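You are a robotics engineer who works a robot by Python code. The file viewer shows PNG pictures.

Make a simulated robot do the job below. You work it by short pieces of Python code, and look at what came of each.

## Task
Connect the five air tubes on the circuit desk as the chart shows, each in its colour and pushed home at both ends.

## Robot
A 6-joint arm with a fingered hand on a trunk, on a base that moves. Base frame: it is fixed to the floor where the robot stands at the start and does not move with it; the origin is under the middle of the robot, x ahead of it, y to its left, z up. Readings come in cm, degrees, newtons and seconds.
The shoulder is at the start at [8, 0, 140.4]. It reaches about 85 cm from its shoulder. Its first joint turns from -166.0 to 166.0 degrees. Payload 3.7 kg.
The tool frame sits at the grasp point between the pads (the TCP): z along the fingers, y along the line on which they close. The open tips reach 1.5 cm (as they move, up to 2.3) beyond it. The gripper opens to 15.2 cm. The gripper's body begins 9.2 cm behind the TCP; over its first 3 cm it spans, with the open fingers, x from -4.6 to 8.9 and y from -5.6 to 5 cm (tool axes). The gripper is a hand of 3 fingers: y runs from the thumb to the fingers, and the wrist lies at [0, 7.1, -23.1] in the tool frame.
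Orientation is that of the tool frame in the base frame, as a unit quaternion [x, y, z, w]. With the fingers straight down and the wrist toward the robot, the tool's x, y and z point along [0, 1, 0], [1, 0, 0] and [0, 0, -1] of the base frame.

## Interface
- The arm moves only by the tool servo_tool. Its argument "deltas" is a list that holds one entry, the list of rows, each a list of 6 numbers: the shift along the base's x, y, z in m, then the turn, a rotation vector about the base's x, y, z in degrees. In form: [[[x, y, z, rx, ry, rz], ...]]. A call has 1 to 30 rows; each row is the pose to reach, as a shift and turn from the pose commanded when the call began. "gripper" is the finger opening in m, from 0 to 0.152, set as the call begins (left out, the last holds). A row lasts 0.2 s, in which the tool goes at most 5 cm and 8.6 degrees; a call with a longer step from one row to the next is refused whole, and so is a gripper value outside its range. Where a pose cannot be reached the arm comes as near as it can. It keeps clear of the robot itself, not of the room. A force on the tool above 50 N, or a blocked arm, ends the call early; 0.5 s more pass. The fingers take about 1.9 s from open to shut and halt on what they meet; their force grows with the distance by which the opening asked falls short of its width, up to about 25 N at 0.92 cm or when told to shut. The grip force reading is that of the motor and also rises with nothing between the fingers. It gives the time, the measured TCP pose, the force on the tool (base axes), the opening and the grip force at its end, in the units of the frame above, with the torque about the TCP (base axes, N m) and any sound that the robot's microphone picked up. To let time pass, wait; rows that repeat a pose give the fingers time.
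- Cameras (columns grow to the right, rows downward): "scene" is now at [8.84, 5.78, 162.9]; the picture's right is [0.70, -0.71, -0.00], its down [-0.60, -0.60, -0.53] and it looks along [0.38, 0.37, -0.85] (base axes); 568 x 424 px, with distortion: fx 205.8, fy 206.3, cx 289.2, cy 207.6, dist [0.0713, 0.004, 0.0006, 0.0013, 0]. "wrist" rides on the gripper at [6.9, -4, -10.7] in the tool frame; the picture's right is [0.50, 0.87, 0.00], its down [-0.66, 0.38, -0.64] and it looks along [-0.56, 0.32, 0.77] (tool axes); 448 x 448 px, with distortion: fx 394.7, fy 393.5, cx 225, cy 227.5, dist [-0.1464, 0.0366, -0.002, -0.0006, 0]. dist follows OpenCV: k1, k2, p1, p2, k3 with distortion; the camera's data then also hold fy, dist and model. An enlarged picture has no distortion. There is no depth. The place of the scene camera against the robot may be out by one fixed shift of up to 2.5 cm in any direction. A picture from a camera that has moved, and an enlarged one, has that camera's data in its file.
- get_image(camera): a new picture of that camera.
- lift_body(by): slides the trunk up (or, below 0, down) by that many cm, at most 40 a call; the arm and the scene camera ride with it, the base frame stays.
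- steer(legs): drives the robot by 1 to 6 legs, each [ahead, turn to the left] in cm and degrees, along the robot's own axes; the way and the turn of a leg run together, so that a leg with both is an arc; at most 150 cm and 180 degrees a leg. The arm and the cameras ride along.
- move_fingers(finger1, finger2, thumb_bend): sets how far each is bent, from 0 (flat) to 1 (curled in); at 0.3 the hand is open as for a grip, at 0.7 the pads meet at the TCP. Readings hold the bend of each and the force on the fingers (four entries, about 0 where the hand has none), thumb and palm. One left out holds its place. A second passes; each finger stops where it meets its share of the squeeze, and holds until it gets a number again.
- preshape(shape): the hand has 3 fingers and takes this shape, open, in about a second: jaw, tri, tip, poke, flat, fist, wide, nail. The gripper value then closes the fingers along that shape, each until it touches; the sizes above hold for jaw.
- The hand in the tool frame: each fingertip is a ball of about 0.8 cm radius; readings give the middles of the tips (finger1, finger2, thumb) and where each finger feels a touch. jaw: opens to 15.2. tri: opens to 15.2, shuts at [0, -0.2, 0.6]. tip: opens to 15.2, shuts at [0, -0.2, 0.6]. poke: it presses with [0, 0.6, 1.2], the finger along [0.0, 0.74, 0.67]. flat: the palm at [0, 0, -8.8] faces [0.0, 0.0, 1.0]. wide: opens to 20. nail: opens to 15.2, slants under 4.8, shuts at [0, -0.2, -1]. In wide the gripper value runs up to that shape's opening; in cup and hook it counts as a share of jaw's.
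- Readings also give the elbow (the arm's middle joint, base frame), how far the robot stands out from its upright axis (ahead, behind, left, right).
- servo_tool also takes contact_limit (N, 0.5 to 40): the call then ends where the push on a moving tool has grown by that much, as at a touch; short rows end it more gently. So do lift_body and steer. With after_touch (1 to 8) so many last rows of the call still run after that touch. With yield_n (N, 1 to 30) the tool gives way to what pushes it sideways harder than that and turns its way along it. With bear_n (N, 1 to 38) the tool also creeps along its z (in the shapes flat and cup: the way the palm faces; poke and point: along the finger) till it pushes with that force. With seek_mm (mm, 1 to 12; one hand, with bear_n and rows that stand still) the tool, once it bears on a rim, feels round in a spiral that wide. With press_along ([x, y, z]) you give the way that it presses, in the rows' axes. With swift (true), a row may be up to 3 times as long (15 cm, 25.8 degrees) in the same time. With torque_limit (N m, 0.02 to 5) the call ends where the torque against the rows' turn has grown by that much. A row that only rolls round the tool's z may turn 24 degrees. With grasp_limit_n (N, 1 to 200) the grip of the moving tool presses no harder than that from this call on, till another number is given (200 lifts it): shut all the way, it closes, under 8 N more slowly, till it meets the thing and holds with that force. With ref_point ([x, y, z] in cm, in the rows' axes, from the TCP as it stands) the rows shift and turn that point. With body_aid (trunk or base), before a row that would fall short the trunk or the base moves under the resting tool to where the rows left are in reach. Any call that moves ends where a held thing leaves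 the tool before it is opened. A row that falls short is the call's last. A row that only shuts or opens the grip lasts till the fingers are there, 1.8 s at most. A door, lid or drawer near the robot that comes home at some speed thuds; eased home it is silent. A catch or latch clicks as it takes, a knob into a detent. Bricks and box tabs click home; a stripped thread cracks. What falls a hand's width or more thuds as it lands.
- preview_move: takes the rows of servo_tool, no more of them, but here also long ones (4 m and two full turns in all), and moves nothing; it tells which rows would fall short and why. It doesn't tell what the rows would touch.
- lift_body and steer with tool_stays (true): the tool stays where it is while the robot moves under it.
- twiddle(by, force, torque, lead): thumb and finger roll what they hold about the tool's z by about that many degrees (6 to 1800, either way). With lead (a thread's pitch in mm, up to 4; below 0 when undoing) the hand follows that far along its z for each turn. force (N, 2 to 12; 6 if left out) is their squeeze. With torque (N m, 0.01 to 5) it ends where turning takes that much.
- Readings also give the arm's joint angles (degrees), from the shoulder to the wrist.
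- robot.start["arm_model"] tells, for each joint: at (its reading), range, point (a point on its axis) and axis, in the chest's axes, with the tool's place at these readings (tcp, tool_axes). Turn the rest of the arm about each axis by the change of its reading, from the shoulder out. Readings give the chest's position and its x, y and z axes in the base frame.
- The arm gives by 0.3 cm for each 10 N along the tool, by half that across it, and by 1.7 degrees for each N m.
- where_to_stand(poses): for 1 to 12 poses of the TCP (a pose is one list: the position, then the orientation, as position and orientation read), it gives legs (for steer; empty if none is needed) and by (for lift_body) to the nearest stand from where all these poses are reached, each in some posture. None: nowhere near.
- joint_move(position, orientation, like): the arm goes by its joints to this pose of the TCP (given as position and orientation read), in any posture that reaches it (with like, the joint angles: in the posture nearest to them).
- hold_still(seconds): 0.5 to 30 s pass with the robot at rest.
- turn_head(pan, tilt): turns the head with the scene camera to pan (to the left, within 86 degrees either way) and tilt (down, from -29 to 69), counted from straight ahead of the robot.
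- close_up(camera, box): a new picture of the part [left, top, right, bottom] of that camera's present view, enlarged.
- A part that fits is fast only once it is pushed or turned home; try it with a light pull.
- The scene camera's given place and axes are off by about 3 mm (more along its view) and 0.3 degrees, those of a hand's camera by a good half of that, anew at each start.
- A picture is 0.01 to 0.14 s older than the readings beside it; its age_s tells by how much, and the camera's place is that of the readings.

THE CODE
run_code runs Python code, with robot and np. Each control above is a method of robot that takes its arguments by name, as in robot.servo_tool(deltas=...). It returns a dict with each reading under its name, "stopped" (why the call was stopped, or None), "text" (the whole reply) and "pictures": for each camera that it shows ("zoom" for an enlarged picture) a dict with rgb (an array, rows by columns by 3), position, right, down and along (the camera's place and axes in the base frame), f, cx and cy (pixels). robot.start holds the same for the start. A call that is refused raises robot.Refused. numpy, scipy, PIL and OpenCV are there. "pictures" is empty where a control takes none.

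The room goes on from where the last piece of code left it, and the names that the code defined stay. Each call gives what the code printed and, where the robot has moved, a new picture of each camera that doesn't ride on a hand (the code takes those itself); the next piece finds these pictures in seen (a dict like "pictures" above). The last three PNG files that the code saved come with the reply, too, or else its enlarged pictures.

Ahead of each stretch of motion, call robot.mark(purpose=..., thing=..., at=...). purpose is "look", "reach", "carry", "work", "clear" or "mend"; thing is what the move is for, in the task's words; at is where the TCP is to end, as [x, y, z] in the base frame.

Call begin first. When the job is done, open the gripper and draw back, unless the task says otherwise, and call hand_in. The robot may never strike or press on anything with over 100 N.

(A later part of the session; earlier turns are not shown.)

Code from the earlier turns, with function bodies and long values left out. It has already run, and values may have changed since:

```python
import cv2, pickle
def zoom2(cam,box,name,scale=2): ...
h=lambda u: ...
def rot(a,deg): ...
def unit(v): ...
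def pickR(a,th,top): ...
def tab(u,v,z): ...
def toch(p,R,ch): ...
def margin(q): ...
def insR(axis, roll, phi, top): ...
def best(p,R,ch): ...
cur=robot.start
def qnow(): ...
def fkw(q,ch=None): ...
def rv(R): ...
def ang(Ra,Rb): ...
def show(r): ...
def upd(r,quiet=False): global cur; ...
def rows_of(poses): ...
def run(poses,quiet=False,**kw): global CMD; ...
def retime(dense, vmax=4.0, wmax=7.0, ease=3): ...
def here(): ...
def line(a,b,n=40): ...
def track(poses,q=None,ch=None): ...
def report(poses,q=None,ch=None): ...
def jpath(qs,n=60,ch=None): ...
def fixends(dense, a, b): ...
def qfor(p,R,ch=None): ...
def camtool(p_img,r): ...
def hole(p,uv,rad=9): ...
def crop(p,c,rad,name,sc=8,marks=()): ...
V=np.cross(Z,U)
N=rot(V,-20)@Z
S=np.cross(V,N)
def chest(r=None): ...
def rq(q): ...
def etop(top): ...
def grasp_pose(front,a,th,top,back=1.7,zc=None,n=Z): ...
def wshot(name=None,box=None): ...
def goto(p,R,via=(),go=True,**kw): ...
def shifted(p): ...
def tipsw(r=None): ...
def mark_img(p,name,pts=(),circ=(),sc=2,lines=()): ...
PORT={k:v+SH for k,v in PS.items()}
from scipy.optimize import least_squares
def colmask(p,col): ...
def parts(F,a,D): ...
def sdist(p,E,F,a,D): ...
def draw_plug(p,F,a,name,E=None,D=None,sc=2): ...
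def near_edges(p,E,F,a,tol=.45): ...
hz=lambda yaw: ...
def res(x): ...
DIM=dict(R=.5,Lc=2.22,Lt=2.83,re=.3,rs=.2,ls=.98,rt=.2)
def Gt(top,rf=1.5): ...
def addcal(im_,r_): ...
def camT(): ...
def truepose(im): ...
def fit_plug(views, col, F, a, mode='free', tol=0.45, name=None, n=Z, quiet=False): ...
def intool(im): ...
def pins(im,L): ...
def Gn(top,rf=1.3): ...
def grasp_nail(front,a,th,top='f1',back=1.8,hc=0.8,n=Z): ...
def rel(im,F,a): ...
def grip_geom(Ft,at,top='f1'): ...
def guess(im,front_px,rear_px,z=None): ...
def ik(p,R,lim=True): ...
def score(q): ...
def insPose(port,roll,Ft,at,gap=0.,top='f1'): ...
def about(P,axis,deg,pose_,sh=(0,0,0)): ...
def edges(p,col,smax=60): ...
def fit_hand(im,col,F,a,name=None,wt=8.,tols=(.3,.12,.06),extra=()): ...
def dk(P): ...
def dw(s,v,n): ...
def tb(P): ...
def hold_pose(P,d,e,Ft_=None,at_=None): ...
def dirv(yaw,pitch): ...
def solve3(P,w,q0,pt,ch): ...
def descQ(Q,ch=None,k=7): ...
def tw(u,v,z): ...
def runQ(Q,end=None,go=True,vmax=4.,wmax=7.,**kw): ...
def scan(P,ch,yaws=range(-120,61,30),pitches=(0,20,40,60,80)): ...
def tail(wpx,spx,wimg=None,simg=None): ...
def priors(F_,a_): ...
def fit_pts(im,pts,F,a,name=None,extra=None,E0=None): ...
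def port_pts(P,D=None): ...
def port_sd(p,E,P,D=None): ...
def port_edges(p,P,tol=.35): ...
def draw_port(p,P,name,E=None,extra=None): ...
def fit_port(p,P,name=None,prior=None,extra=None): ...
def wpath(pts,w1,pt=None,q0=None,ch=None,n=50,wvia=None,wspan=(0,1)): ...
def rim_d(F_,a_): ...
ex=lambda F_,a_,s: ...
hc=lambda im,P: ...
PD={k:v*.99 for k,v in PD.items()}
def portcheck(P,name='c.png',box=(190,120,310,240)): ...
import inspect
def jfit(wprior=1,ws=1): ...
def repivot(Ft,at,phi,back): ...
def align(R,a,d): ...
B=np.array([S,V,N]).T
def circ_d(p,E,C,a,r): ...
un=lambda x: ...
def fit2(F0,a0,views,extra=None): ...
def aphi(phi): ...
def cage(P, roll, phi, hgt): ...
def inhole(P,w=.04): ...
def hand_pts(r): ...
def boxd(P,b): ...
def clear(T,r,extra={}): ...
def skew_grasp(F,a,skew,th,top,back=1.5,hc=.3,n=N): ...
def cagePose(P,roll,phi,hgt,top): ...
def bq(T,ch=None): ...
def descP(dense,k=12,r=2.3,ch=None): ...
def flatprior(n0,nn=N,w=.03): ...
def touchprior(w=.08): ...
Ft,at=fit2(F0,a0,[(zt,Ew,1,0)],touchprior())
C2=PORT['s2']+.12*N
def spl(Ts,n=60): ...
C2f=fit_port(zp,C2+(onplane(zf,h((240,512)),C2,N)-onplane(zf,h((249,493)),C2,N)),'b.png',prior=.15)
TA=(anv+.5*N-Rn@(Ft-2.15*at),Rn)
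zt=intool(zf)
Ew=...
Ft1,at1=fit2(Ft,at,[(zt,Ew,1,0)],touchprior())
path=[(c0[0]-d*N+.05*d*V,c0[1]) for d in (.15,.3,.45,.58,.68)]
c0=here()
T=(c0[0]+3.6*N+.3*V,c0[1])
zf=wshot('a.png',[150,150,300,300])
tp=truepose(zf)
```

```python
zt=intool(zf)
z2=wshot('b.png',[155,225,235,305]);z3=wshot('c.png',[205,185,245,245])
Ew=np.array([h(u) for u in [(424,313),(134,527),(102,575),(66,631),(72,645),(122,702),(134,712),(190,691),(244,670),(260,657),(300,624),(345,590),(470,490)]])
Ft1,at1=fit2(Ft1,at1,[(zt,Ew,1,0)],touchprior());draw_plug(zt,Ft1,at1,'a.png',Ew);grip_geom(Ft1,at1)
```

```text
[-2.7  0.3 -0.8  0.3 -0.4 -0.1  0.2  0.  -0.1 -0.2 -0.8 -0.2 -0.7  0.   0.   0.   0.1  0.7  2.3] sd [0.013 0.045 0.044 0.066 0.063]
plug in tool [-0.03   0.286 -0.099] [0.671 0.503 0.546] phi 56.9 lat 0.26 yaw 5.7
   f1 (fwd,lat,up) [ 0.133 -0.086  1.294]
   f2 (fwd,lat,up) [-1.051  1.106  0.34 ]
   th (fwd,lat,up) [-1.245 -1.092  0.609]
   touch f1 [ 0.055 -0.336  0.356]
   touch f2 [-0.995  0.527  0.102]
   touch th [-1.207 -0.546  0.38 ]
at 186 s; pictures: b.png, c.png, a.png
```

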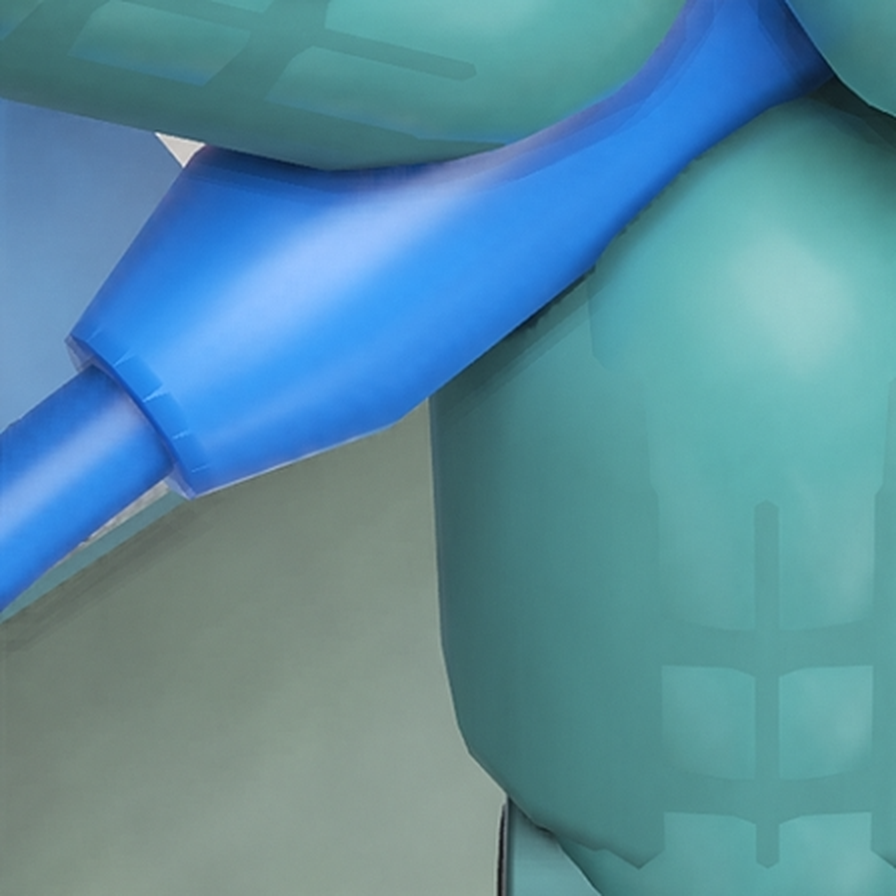

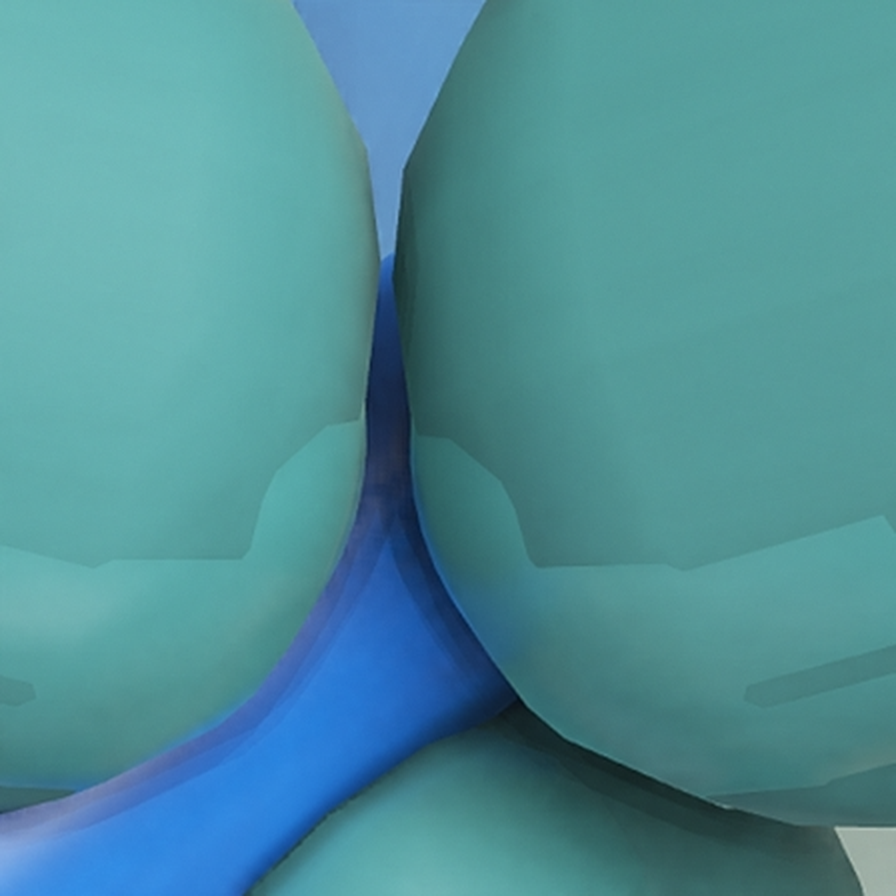

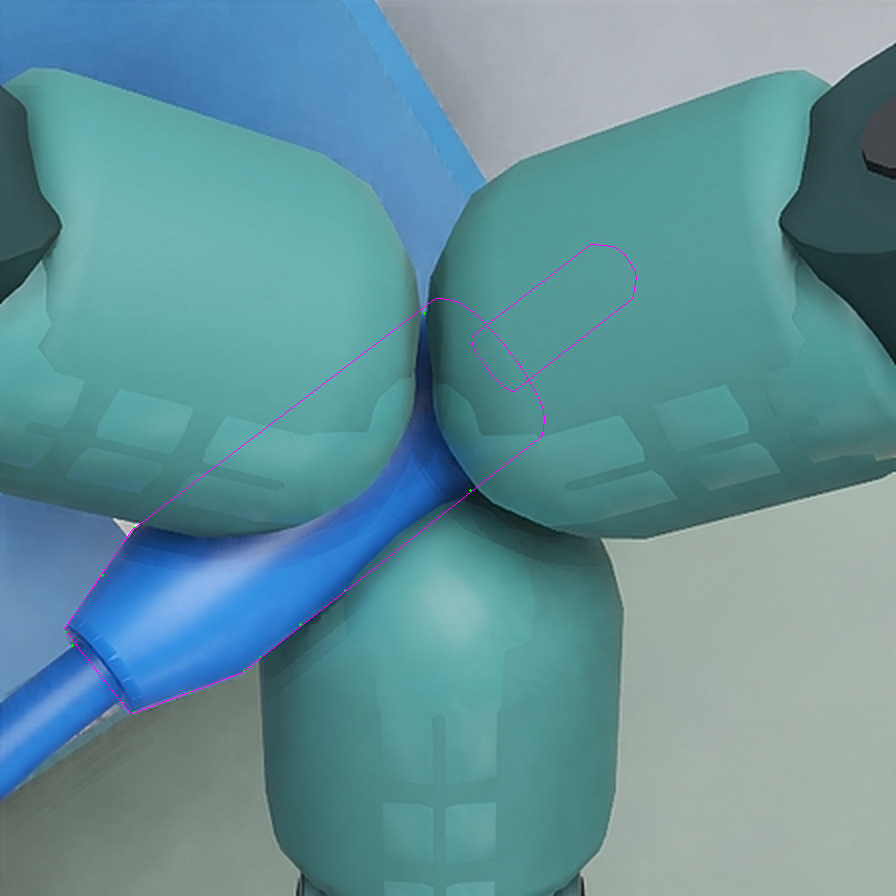

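```python
z4=wshot('b.png',[157,250,182,275]);z4t=intool(z4);z2t=intool(z2)
```

```text
at 186 s; pictures: b.png
```

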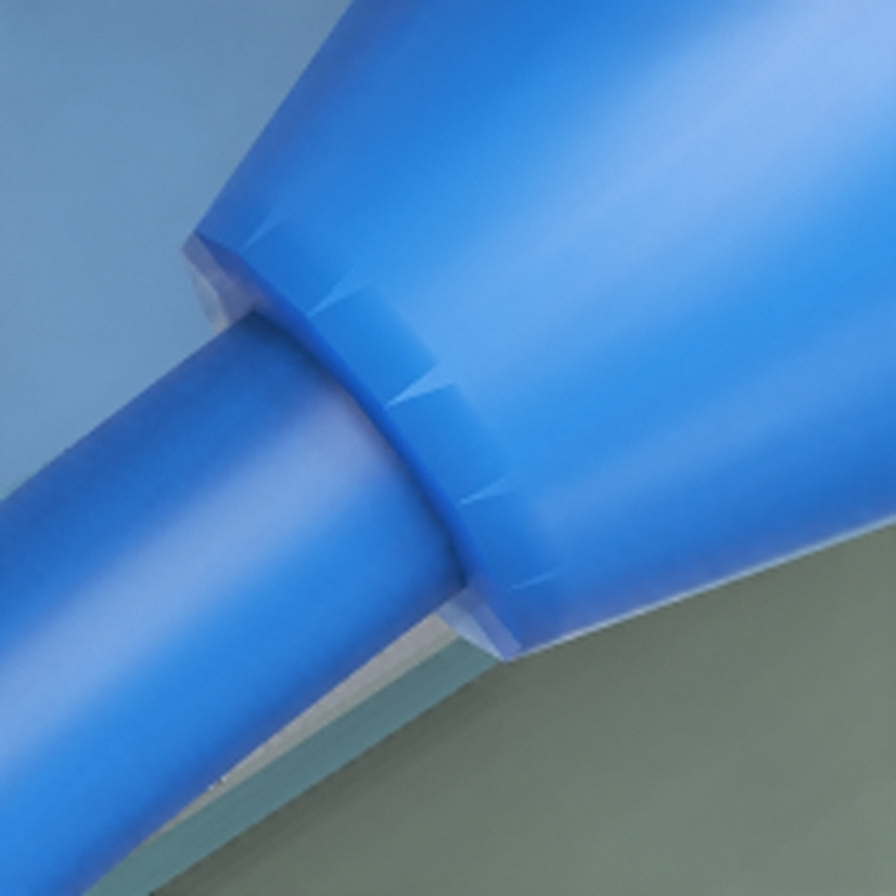

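```python
HP=lambda L:np.array([h(u) for u in L])
Er=HP([(197,233),(243,250),(311,314),(389,405),(461,502),(513,587),(520,645),(182,250),(190,280),(218,332),(440,612),(470,640),(505,660)])
Ez4=HP([(350,3),(280,105),(210,213),(560,642),(720,582),(890,523)])
Ew=HP([(424,313),(134,527),(244,670),(260,657),(300,624)])
def fit3(F0,a0,terms,extra=None,free_re=True):
    e1=unit(np.cross([.3,-.8,.1],a0));e2=np.cross(a0,e1)
    un=lambda x:(F0+x[0]*a0+x[1]*e1+x[3]*e2,unit(a0+x[2]*e1+x[4]*e2))
    def f(x):
        F_,a_=un(x);D=dict(DIM);D['re']=DIM['re']+x[5];D['R']=DIM['R']+x[6]
        return np.concatenate([(sdist(p,E,F_,a_,D) if k=='s' else circ_d(p,E,F_-D['Lt']*a_,a_,D['re']))/sg for p,E,sg,k in terms]+[x[5:7]/.004]+([extra(F_,a_)] if extra else []))
    o=least_squares(f,np.zeros(7),x_scale=.1,loss='soft_l1');print(np.round(o.fun,1),'sd',np.sqrt(np.diag(np.linalg.pinv(o.jac.T@o.jac)))[:5]);return un(o.x)
Ft1,at1=fit3(Ft1,unit(at1+.1*unit(Ft1-zt['position'])),[(zt,Ew,1,'s'),(z4t,Ez4,2,'s'),(z4t,Er,2,'c')],touchprior())
grip_geom(Ft1,at1);draw_plug(zt,Ft1,at1,'a.png',Ew);draw_plug(z4t,Ft1,at1,'b.png',Er)
```

```text
[-0.8  0.9 -1.3 -1.5 -1.9 -0.3 -0.3 -1.2 -0.  -0.2  0.6 -0.4  0.6  0.  -0.3  0.1  0.9 -1.5  0.8  0.6 -0.3 -0.5  0.2  0.4 -1.4 -1.9  1.   0.9  1.1] sd [0.014 0.097 0.008 0.037 0.006]
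plug in tool [-0.105  0.288 -0.083] [0.551 0.529 0.645] phi 49.8 lat 0.30 yaw 10.5
   f1 (fwd,lat,up) [-0.03  -0.024  1.364]
   f2 (fwd,lat,up) [-0.986  1.15   0.164]
   th (fwd,lat,up) [-1.357 -1.007  0.555]
   touch f1 [ 0.012 -0.343  0.445]
   touch f2 [-0.934  0.552 -0.022]
   touch th [-1.252 -0.484  0.296]
at 186 s; pictures: a.png, b.png
```

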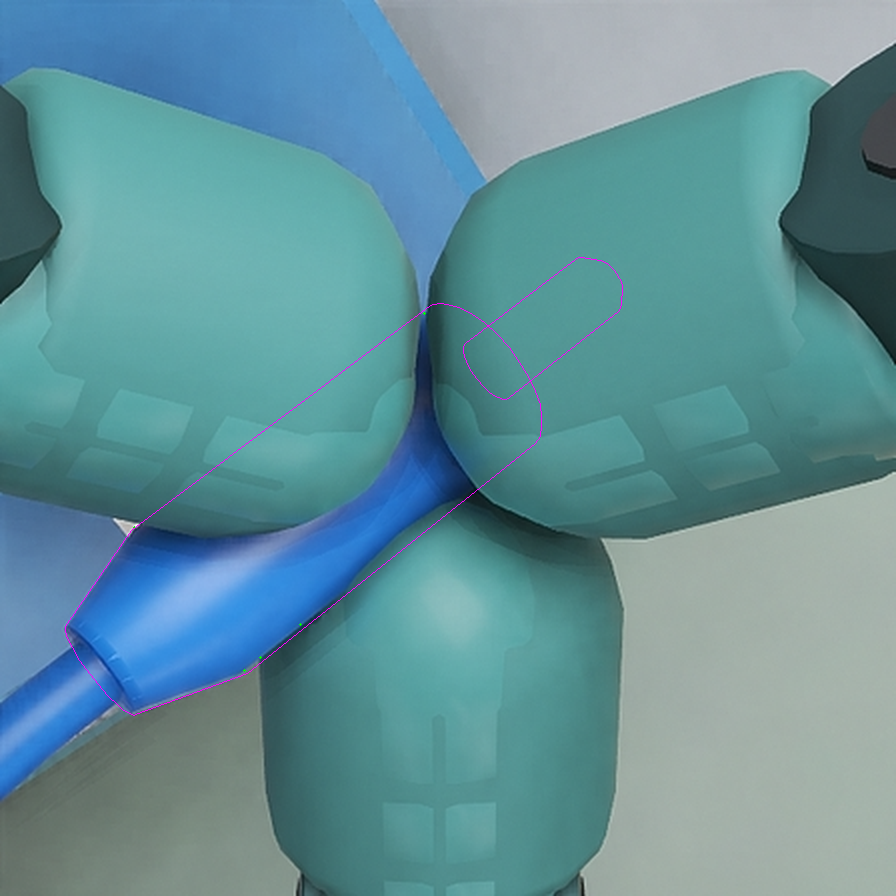

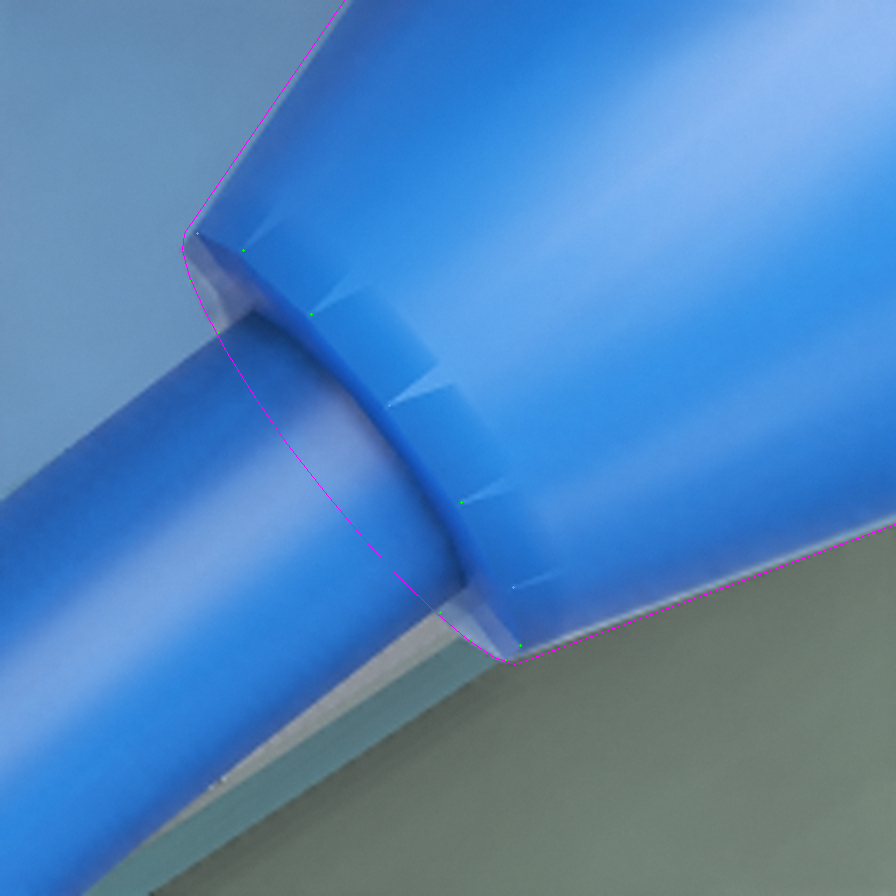

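```python
Ft,at=Ft1,at1
C1=PORT['s1']+.12*N+(C2f-C2)*np.array([1,1,0])
def mouthPose(C,roll,lean,depth,Ft_=None,at_=None):
    Ft_=Ft if Ft_ is None else Ft_;at_=at if at_ is None else at_
    e=rot(N,roll)@S;l=np.radians(lean);d=-N*np.cos(l)+e*np.sin(l)
    p,R=hold_pose(np.zeros(3),d,e,Ft_,at_)
    return C-depth*N-R@(Ft_+DIM['ls']*at_),R
for ro in (-80,-100,-120,-140,-160,-180):
    T=mouthPose(C1,ro,8,.45);print(ro,bq(T),[c for c in clear(T,1.1)],bq(cagePose(C1,ro,10,2.0,'f1')))
print(rq(qnow()))
```

```text
-80 (12, (-68, 4, 84, -91, -22, -76)) [(-0.23, 'f1l', 's2'), (-0.03, 'f1m', 's2'), (-0.03, 'f1t', 's1')] (30, (-71, 20, 84, -37, -55, -142))
-100 (42, (-78, 10, 73, -100, -52, -60)) [(-0.02, 'f1t', 's1'), (0.07, 'f1k', 'sup'), (0.1, 'f1m', 's2')] (50, (-75, 23, 78, -54, -65, -116))
-120 (24, (-84, 22, 52, -99, -79, -48)) [(-0.08, 'f1t', 's1'), (0.09, 'f1k', 'sup'), (0.39, 'f1l', 'sup')] (38, (-78, 27, 69, -63, -77, -94))
-140 None [(-0.02, 'f1t', 's1'), (0.35, 'f1k', 'sup'), (0.62, 'f1d', 's1')] (25, (-79, 34, 56, -65, -90, -74))
-160 None [(0.12, 'f1t', 's1'), (0.46, 'f1k', 'sup'), (0.65, 'f1d', 'sup')] (9, (-79, 44, 37, -61, -100, -52))
-180 None [(0.19, 'f1t', 's1'), (0.34, 'f1k', 'sup'), (0.65, 'f1d', 'sup')] None
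(-75, 25, 80, -51, -85, -146)
at 186 s; pictures: none, as the robot has not moved
```

```python
TM=mouthPose(C1,-112,9,0);THv=(TM[0]+1.5*N,TM[1])
def tippath(Ts,pt,n=60):
    # spline of the point pt (tool frame), rotation by spline
    d=spl([(T[0]+T[1]@pt,T[1]) for T in Ts],n);return [(p-R@pt,R) for p,R in d]
TIP=Ft+DIM['ls']*at
c0=here();Rm=line(c0,THv,3)[1][1]
pm=(c0[0]+c0[1]@TIP)*.4+.6*(C1+1.5*N)+1.6*N
dense=tippath([c0,(pm-Rm@TIP,Rm),THv],TIP);path=retime(dense,2,6.5,2);report(path)
for T in path[::2]: print(np.round(dk(T[0]+T[1]@TIP),1),clear(T,1.1)[:2])
robot.mark(purpose='carry',thing='free plug of the blue tube to supply 1',at=[float(x) for x in THv[0]])
r=run(path,contact_limit=8)
zf=wshot('a.png',[130,110,330,310]);tp=truepose(zf)
Cq=fit_port(zf,C1,'b.png',prior=.1,extra=(tp[0]+tp[1]@Ft,tp[1]@at));print(dk(Cq))
zs=zoom2('scene',[170,195,240,260],'c.png')
```

```text
13 rows; qmin [ -83.   15.   68.  -97.  -84. -145.] qmax [-75.  25.  86. -51. -67. -60.] end [-83.  15.  68. -97. -69. -60.] maxstep 11.5
[ 4.7 35.9  6.6] [(2.61, 'f2t', 's2'), (2.61, 'tht', 's2')]
[ 4.8 38.   7.3] [(3.44, 'f2t', 's2'), (3.58, 'tht', 's2')]
[ 4.8 40.2  7.7] [(4.19, 'f1t', 's2'), (4.51, 'f1d', 's2')]
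[ 4.9 42.1  7.7] [(4.38, 'f1d', 's2'), (4.47, 'f1k', 's2')]
[ 5.  43.7  7.3] [(3.83, 'f1k', 's2'), (3.99, 'f1t', 's1')]
[ 5.  45.1  6.4] [(2.56, 'f1t', 's1'), (2.66, 'f1d', 's1')]
[ 5.  45.7  5.9] [(1.79, 'f1d', 's1'), (1.85, 'f1t', 's1')]
t 190.9 stop None p [28.39, 97.89, 89.4] F [0.1, 0.8, -0.4] M [0.02, -0.02, 0.01] gap 0.71 grip 16.1 q [-83.4, 14.8, 0.0, 69.1, -97.1, -69.4, -60.4]
   tips [[0.72, 0.45, -1.01], [-1.12, 0.59, -1.08], [0.01, -1.18, -1.08]] ff [12.9, 14.8, 0.0, 0.0, 10.1, 0.0] bend [0.75, 0.73, 0.92] chest [7.21, 44.49, 134.9]
   >> touch: [[0.25, 0.06, -0.39], [-0.87, 0.21, -0.81], [-0.45, -0.64, -0.75]]
   >> joints allow a turn about the tool's z of: [260.0, -70.0]
port [29.813 97.173 86.703] moved [ 0.825 -0.96  -0.182] n 27 rms 1.35 sd 0.482
[ 5.566 44.565  3.993]
at 191 s; pictures: scene, a.png, b.png, c.png
```

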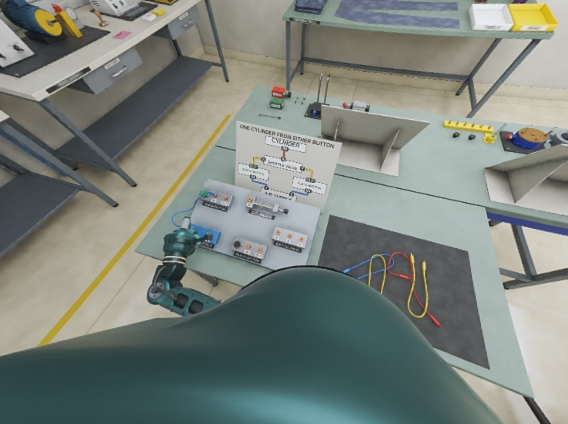

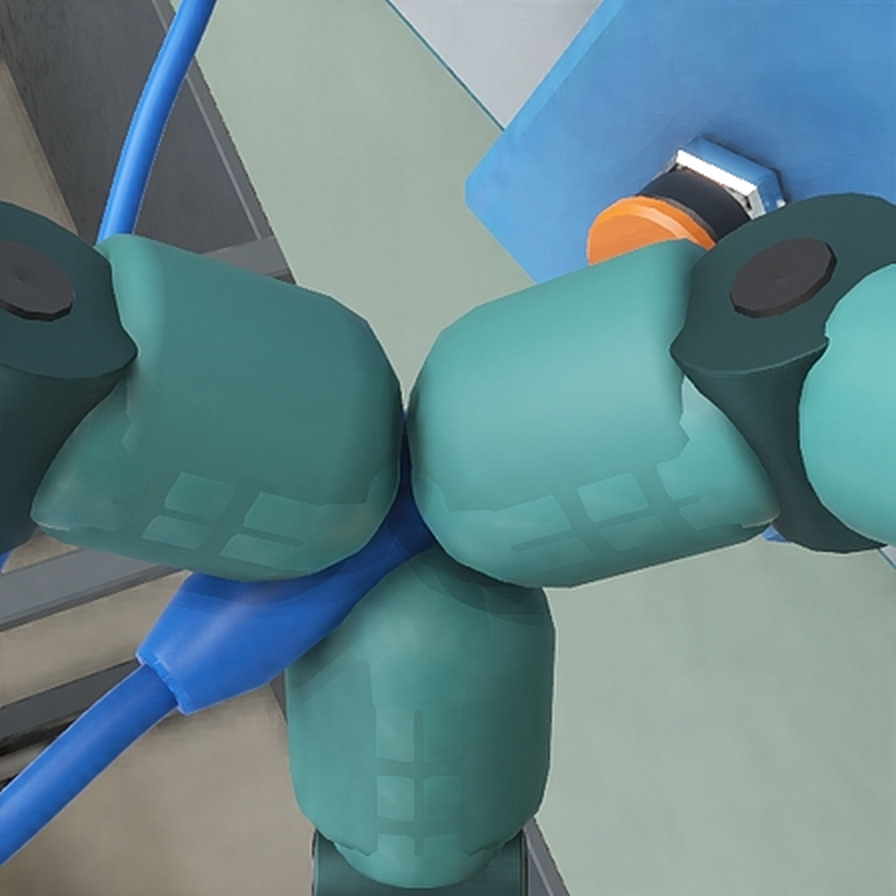

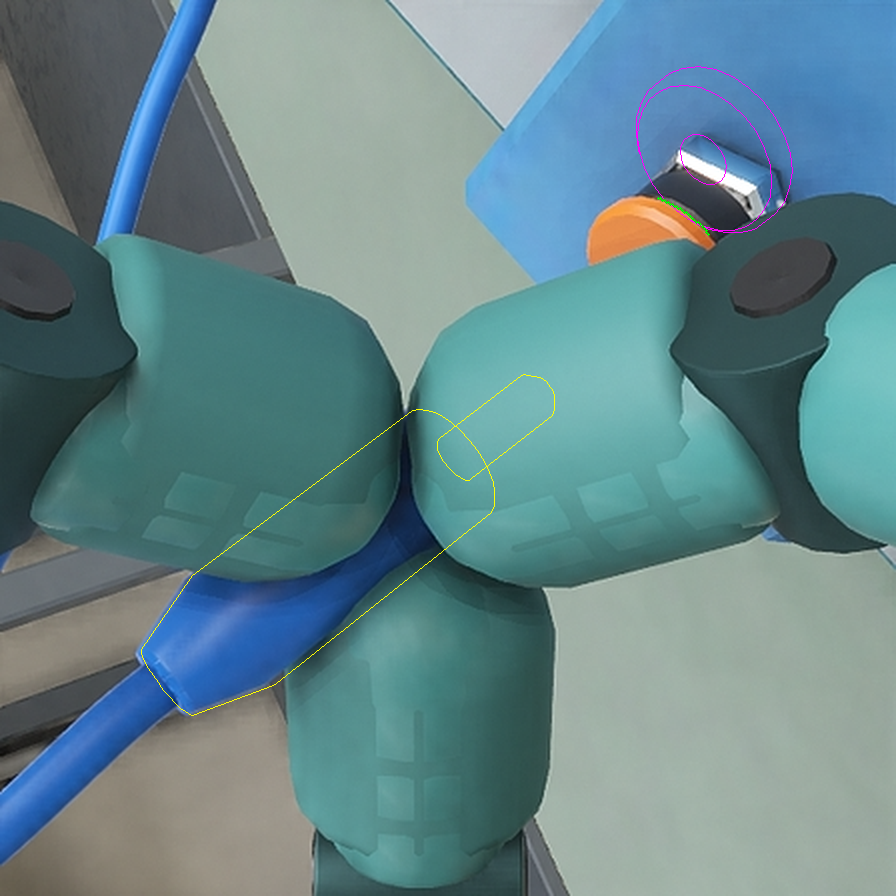

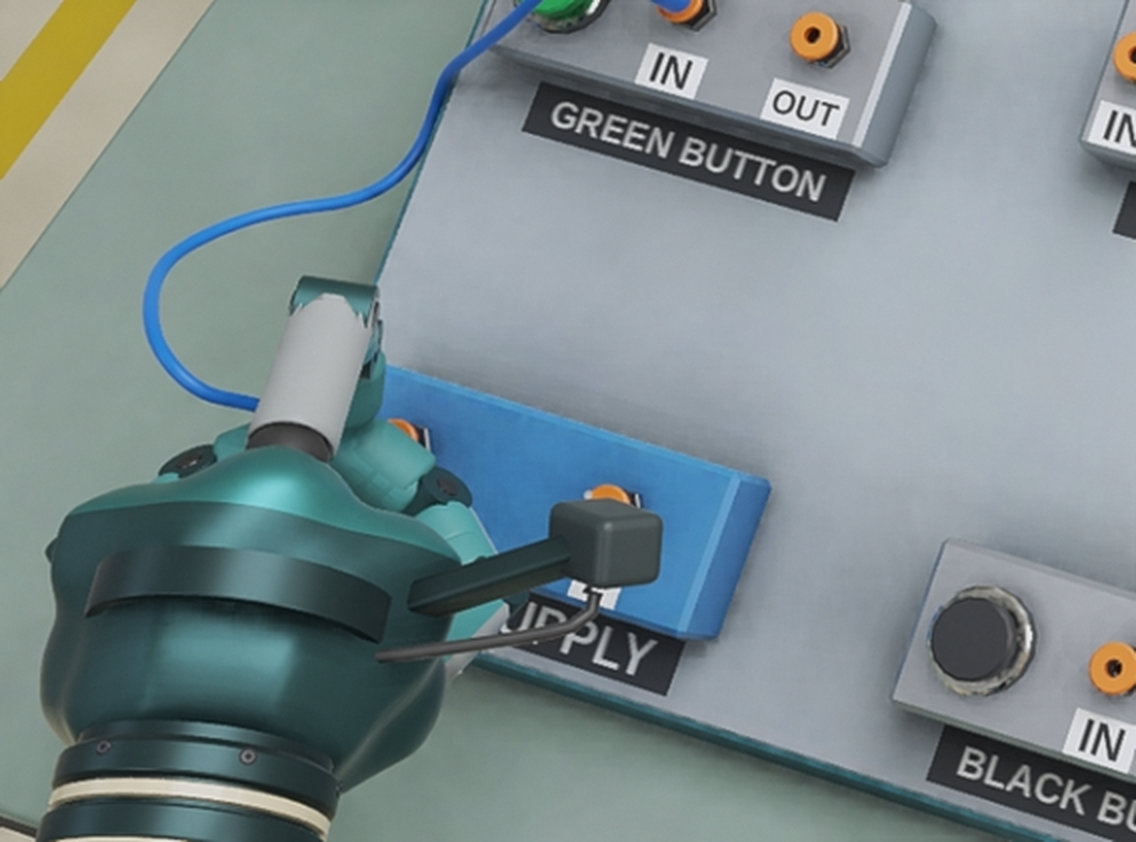

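```python
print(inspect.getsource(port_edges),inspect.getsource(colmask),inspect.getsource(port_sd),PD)
z4=wshot('b.png',[155,250,185,280]);z4t=intool(z4)
zp=wshot('c.png',[250,130,320,200])
```

```text
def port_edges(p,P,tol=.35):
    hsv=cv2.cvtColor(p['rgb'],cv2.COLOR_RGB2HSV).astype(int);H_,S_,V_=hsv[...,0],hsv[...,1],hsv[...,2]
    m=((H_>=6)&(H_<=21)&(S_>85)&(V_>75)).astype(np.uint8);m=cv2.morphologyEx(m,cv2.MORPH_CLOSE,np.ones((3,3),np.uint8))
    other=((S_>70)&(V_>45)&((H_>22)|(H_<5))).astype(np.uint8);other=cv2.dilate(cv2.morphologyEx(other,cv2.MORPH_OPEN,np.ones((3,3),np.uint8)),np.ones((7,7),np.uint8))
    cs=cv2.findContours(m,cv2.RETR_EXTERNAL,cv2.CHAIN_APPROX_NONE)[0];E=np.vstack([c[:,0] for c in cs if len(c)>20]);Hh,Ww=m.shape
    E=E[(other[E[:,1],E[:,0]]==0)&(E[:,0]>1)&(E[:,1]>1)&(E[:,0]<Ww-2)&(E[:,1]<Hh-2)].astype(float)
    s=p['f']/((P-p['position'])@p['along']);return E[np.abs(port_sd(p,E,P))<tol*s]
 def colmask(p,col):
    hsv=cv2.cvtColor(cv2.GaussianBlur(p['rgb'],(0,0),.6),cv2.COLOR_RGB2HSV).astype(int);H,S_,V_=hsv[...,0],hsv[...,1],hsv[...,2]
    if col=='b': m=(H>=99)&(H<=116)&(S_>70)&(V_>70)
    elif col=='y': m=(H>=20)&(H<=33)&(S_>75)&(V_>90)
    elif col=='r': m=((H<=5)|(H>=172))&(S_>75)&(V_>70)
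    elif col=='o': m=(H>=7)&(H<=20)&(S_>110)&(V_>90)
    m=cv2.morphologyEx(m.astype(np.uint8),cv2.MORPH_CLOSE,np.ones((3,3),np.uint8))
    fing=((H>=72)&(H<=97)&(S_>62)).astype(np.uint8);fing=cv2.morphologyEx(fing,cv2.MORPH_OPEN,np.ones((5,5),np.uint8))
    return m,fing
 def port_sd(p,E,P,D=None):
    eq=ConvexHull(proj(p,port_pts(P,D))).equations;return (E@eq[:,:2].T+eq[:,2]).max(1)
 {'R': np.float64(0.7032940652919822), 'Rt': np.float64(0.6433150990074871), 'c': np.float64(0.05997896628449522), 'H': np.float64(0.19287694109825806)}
at 191 s; pictures: b.png, c.png
```

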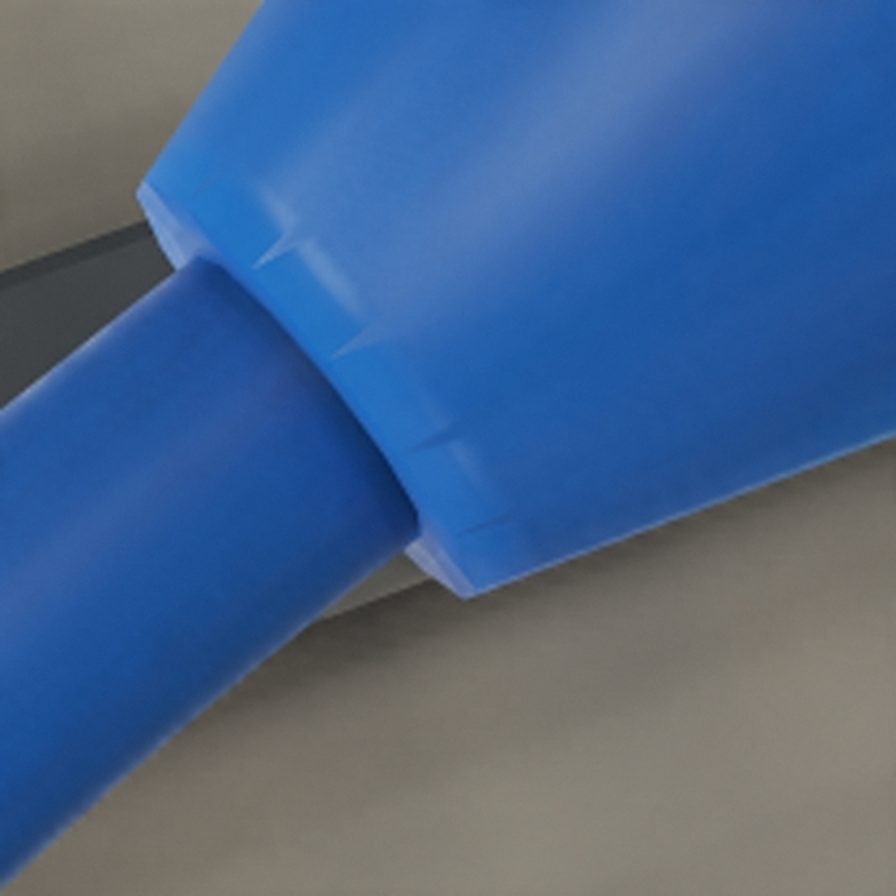

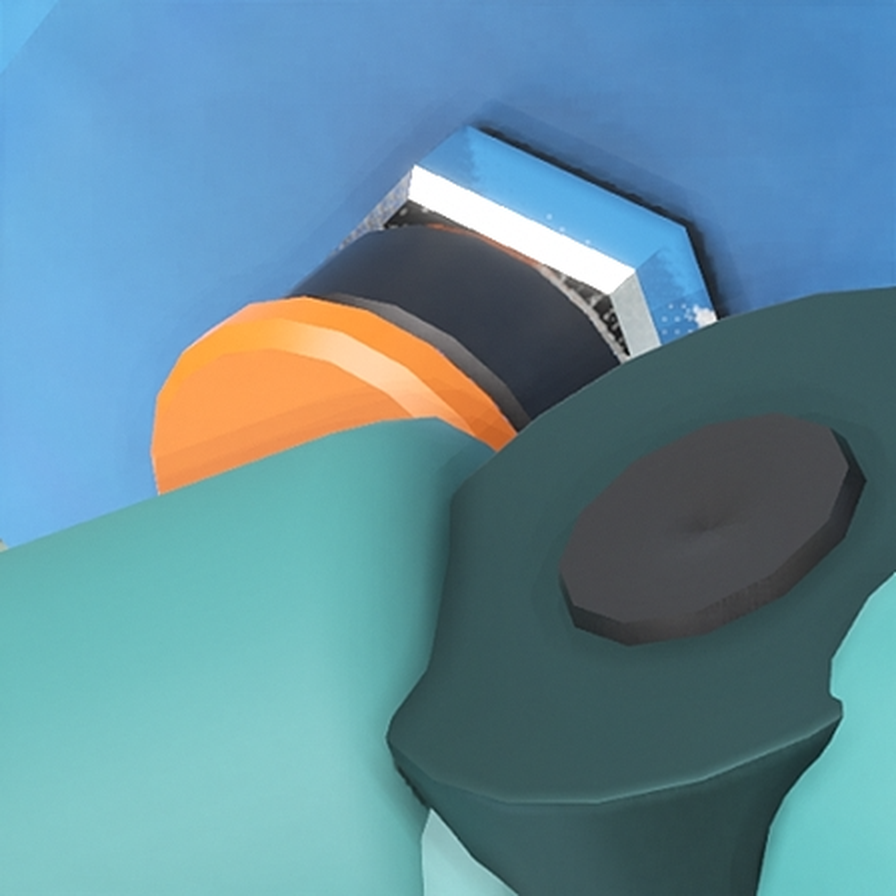

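```python
def port_edges(p,P,tol=.35):
    hsv=cv2.cvtColor(p['rgb'],cv2.COLOR_RGB2HSV).astype(int);H_,S_,V_=hsv[...,0],hsv[...,1],hsv[...,2]
    m=((H_>=6)&(H_<=21)&(S_>85)&(V_>75)).astype(np.uint8);m=cv2.morphologyEx(m,cv2.MORPH_CLOSE,np.ones((3,3),np.uint8))
    onblue=abs(dk(P)[0]-5.2)<2 and dk(P)[1]>34
    other=((S_>50)&(V_>35)&((H_>22)|(H_<5)))
    if onblue: other&=~((H_>=99)&(H_<=125))
    other=cv2.dilate(cv2.morphologyEx(other.astype(np.uint8),cv2.MORPH_OPEN,np.ones((5,5),np.uint8)),np.ones((7,7),np.uint8))
    cs=cv2.findContours(m,cv2.RETR_EXTERNAL,cv2.CHAIN_APPROX_NONE)[0];E=np.vstack([c[:,0] for c in cs if len(c)>20]);Hh,Ww=m.shape
    E=E[(other[E[:,1],E[:,0]]==0)&(E[:,0]>1)&(E[:,1]>1)&(E[:,0]<Ww-2)&(E[:,1]<Hh-2)].astype(float)
    s=p['f']/((P-p['position'])@p['along']);return E[np.abs(port_sd(p,E,P))<tol*s]
for pr in (.05,.15,1):
    Cq=fit_port(zp,C1,'c.png',prior=pr);print(dk(Cq),unit(Cq-zp['position'])@B)
zt=intool(zf)
Er=HP([(143,182),(256,268),(333,357),(411,451),(461,534),(477,590),(137,197),(158,245),(176,268),(405,550),(435,578),(467,598)])
Ez4=HP([(261,2),(200,96),(150,172),(520,578),(700,510),(890,438)])
Ew=HP([(406,409),(190,574),(272,683),(290,666),(320,641)])
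Ft1,at1=fit3(Ft,at,[(zt,Ew,1,'s'),(z4t,Ez4,2,'s'),(z4t,Er,2,'c')],touchprior())
grip_geom(Ft1,at1);draw_plug(zt,Ft1,at1,'a.png',Ew);draw_plug(z4t,Ft1,at1,'b.png',Er)
print(Ft+.98*at,Ft1+.98*at1)
print('tip',dk(tp[0]+tp[1]@(Ft1+.98*at1)),'C1',dk(C1))
```

```text
port [29.07  98.044 86.928] moved [ 0.083 -0.089  0.043] n 239 rms 0.61 sd 0.053
[ 5.124 45.568  4.393] [ 0.019  0.769 -0.639]
port [29.063 98.    86.96 ] moved [ 0.075 -0.133  0.075] n 239 rms 0.59 sd 0.059
[ 5.12  45.526  4.43 ] [ 0.019  0.769 -0.639]
port [29.06  97.985 86.972] moved [ 0.072 -0.149  0.087] n 239 rms 0.59 sd 0.062
[ 5.118 45.512  4.442] [ 0.018  0.769 -0.639]
[-0.7  0.4  0.4 -0.4 -0.5 -0.1 -0.2 -0.2 -0.2 -0.1  0.1 -0.3 -0.1 -0.4  0.9  0.4 -0.7  0.6  0.4 -0.6 -0.4  0.1  0.4 -1.  -0.2  1.2  0.4  0. ] sd [0.014 0.07  0.008 0.026 0.005]
plug in tool [-0.156  0.247 -0.012] [0.588 0.509 0.629] phi 51.1 lat 0.29 yaw 8.4
   f1 (fwd,lat,up) [-0.009 -0.029  1.343]
   f2 (fwd,lat,up) [-1.064  1.001  0.231]
   th (fwd,lat,up) [-1.3   -1.042  0.656]
   touch f1 [-0.094 -0.27   0.511]
   touch f2 [-0.94   0.497  0.126]
   touch th [-1.088 -0.438  0.206]
[0.435 0.807 0.549] [0.42  0.746 0.604]
tip [ 5.117 45.598  5.928] C1 [ 5.05  45.672  4.375]
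at 191 s; pictures: c.png, a.png, b.png
```

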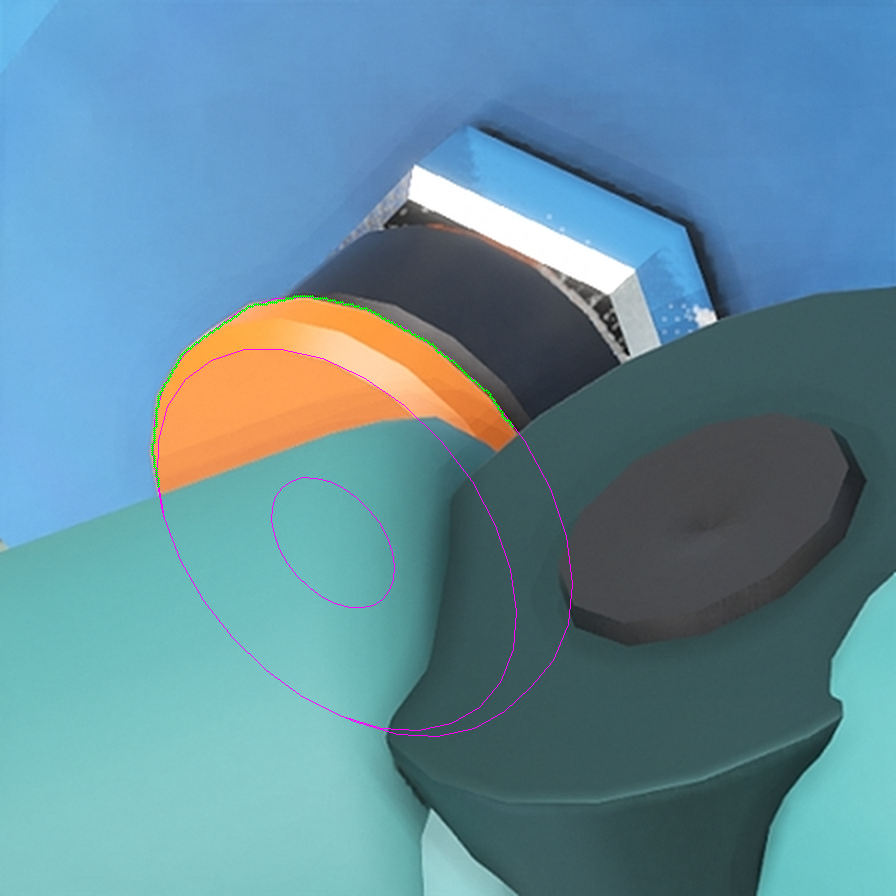

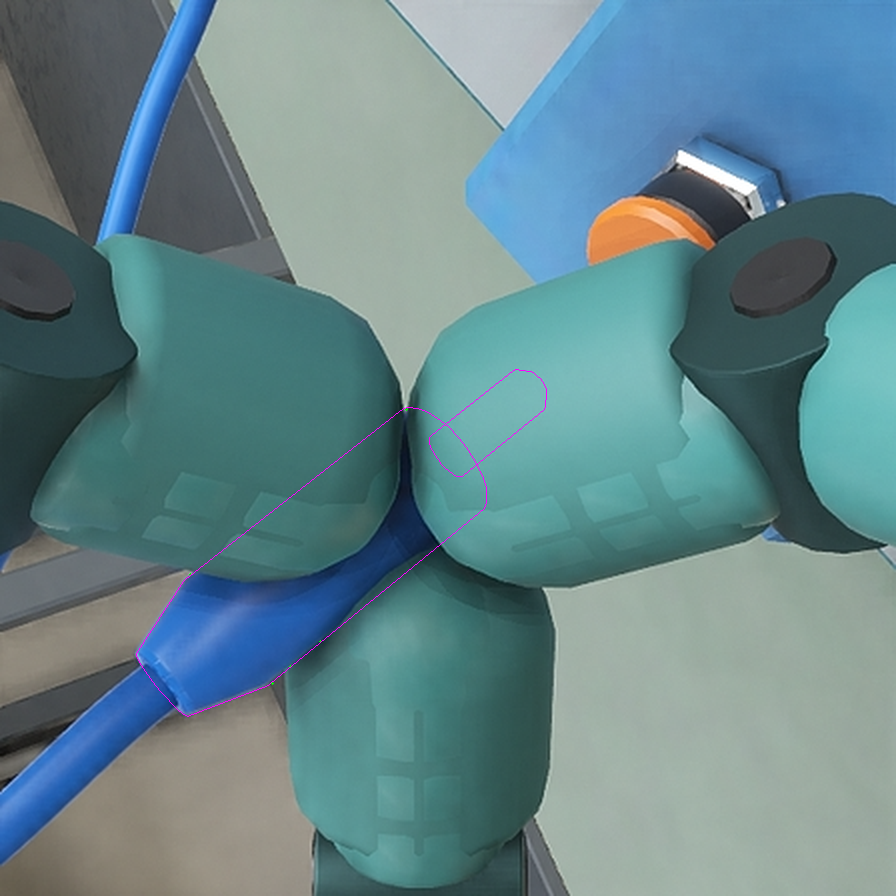

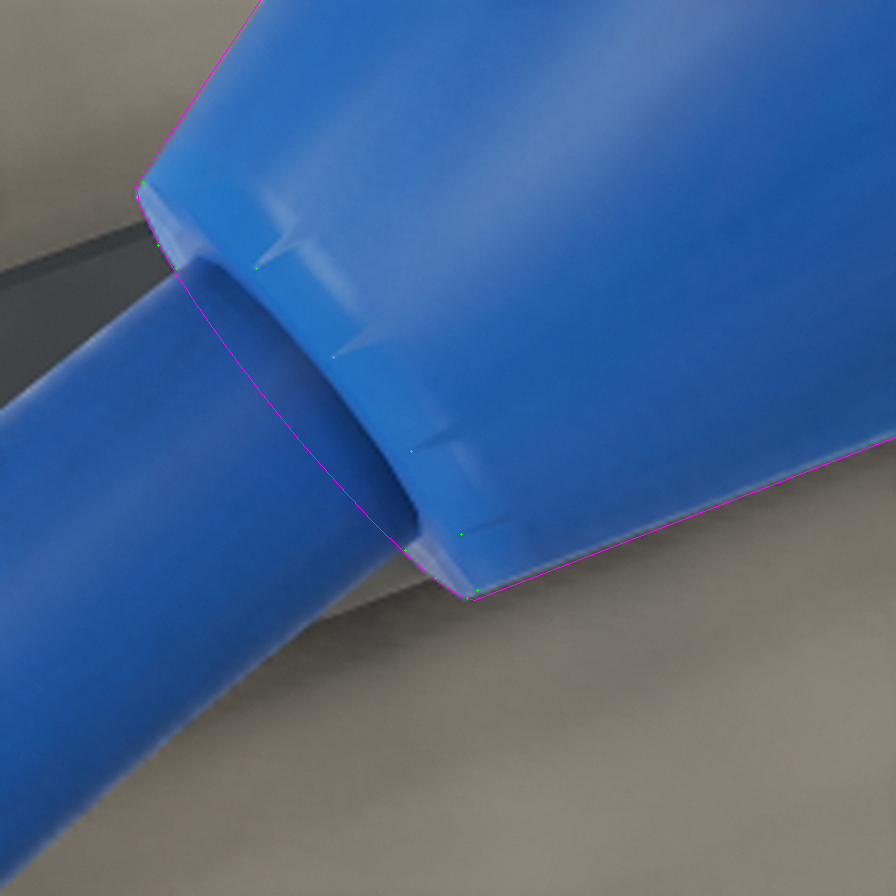

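```python
Ft,at=Ft1,at1;Cq=dw(5.122,45.55,4.41)
CMD=tp
tip=tp[0]+tp[1]@(Ft+.98*at);T0=tp[0]+(Cq-tip)
path=[(T0+d*N,tp[1]) for d in (1.15,.75,.4,.2,.05,-.1,-.25,-.38,-.5,-.6,-.7)]
robot.mark(purpose='work',thing='blue tube plug into supply 1',at=[float(x) for x in T0-.5*N])
r=run(path,contact_limit=6)
print('F',np.array(cur['wrist_force'])@B)
zf=wshot('a.png',[130,110,330,310]);tp=truepose(zf)
print('tip rel',(tp[0]+tp[1]@(Ft+.98*at)-Cq)@B)
draw_port(zf,Cq,'b.png',None,(tp[0]+tp[1]@Ft,tp[1]@at))
```

```text
t 193.6 stop None p [29.07, 98.14, 87.5] F [-1.8, 2.1, 3.6] M [-0.02, 0.04, -0.03] gap 0.72 grip 16.3 q [-82.3, 16.2, 0.0, 62.6, -99.3, -69.0, -54.8]
   tips [[0.72, 0.34, -1.25], [-1.12, 0.59, -1.08], [0.01, -1.18, -1.08]] ff [10.2, 15.8, 0.0, 0.0, 9.8, 0.1] bend [0.76, 0.73, 0.93] chest [7.18, 44.59, 134.76]
   >> touch: [[0.15, 0.02, -0.49], [-0.91, 0.08, -0.6], [-0.56, -0.59, -0.54]]
   >> joints allow a turn about the tool's z of: [260.0, -70.0]
F [-0.028  2.42   3.841]
tip rel [-0.12   0.14  -0.539]
at 194 s; pictures: scene, a.png, b.png
```

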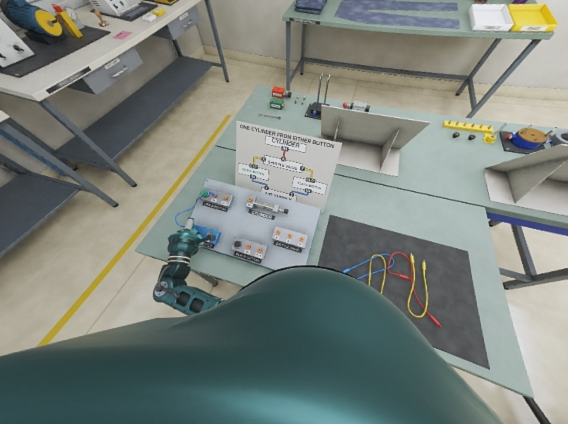

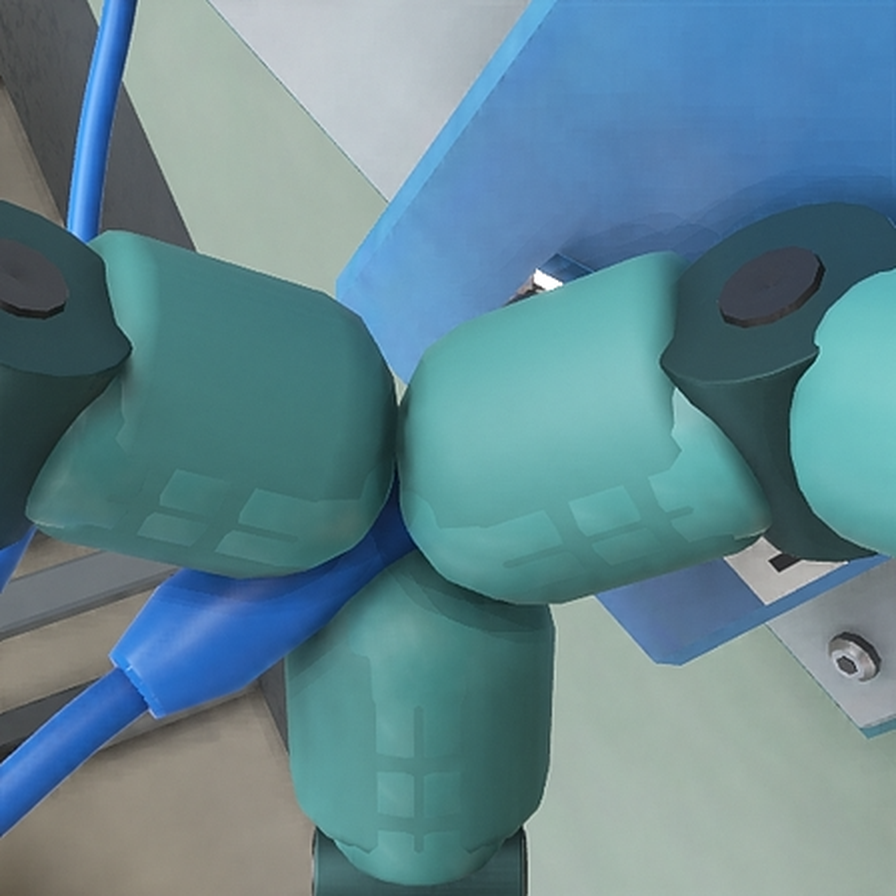

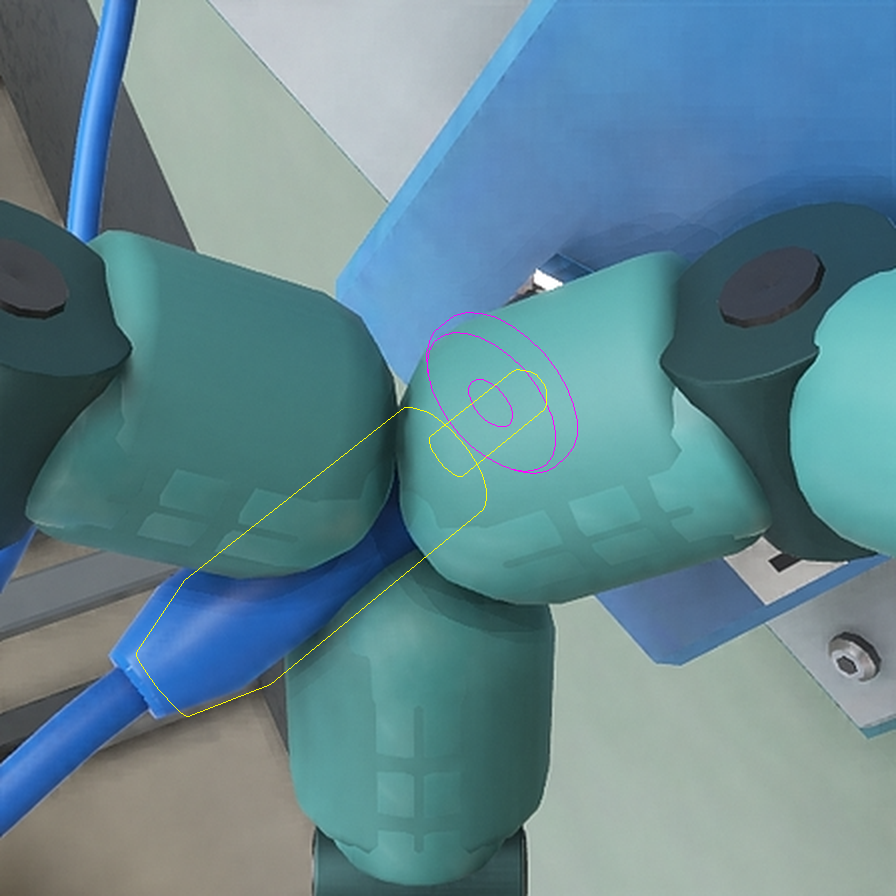

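```python
z4=wshot('b.png',[150,250,180,280]);z4t=intool(z4)
zp2=wshot('c.png',[225,150,275,200])
zs=zoom2('scene',[183,222,213,247],'a.png')
```

```text
at 194 s; pictures: b.png, c.png, a.png
```

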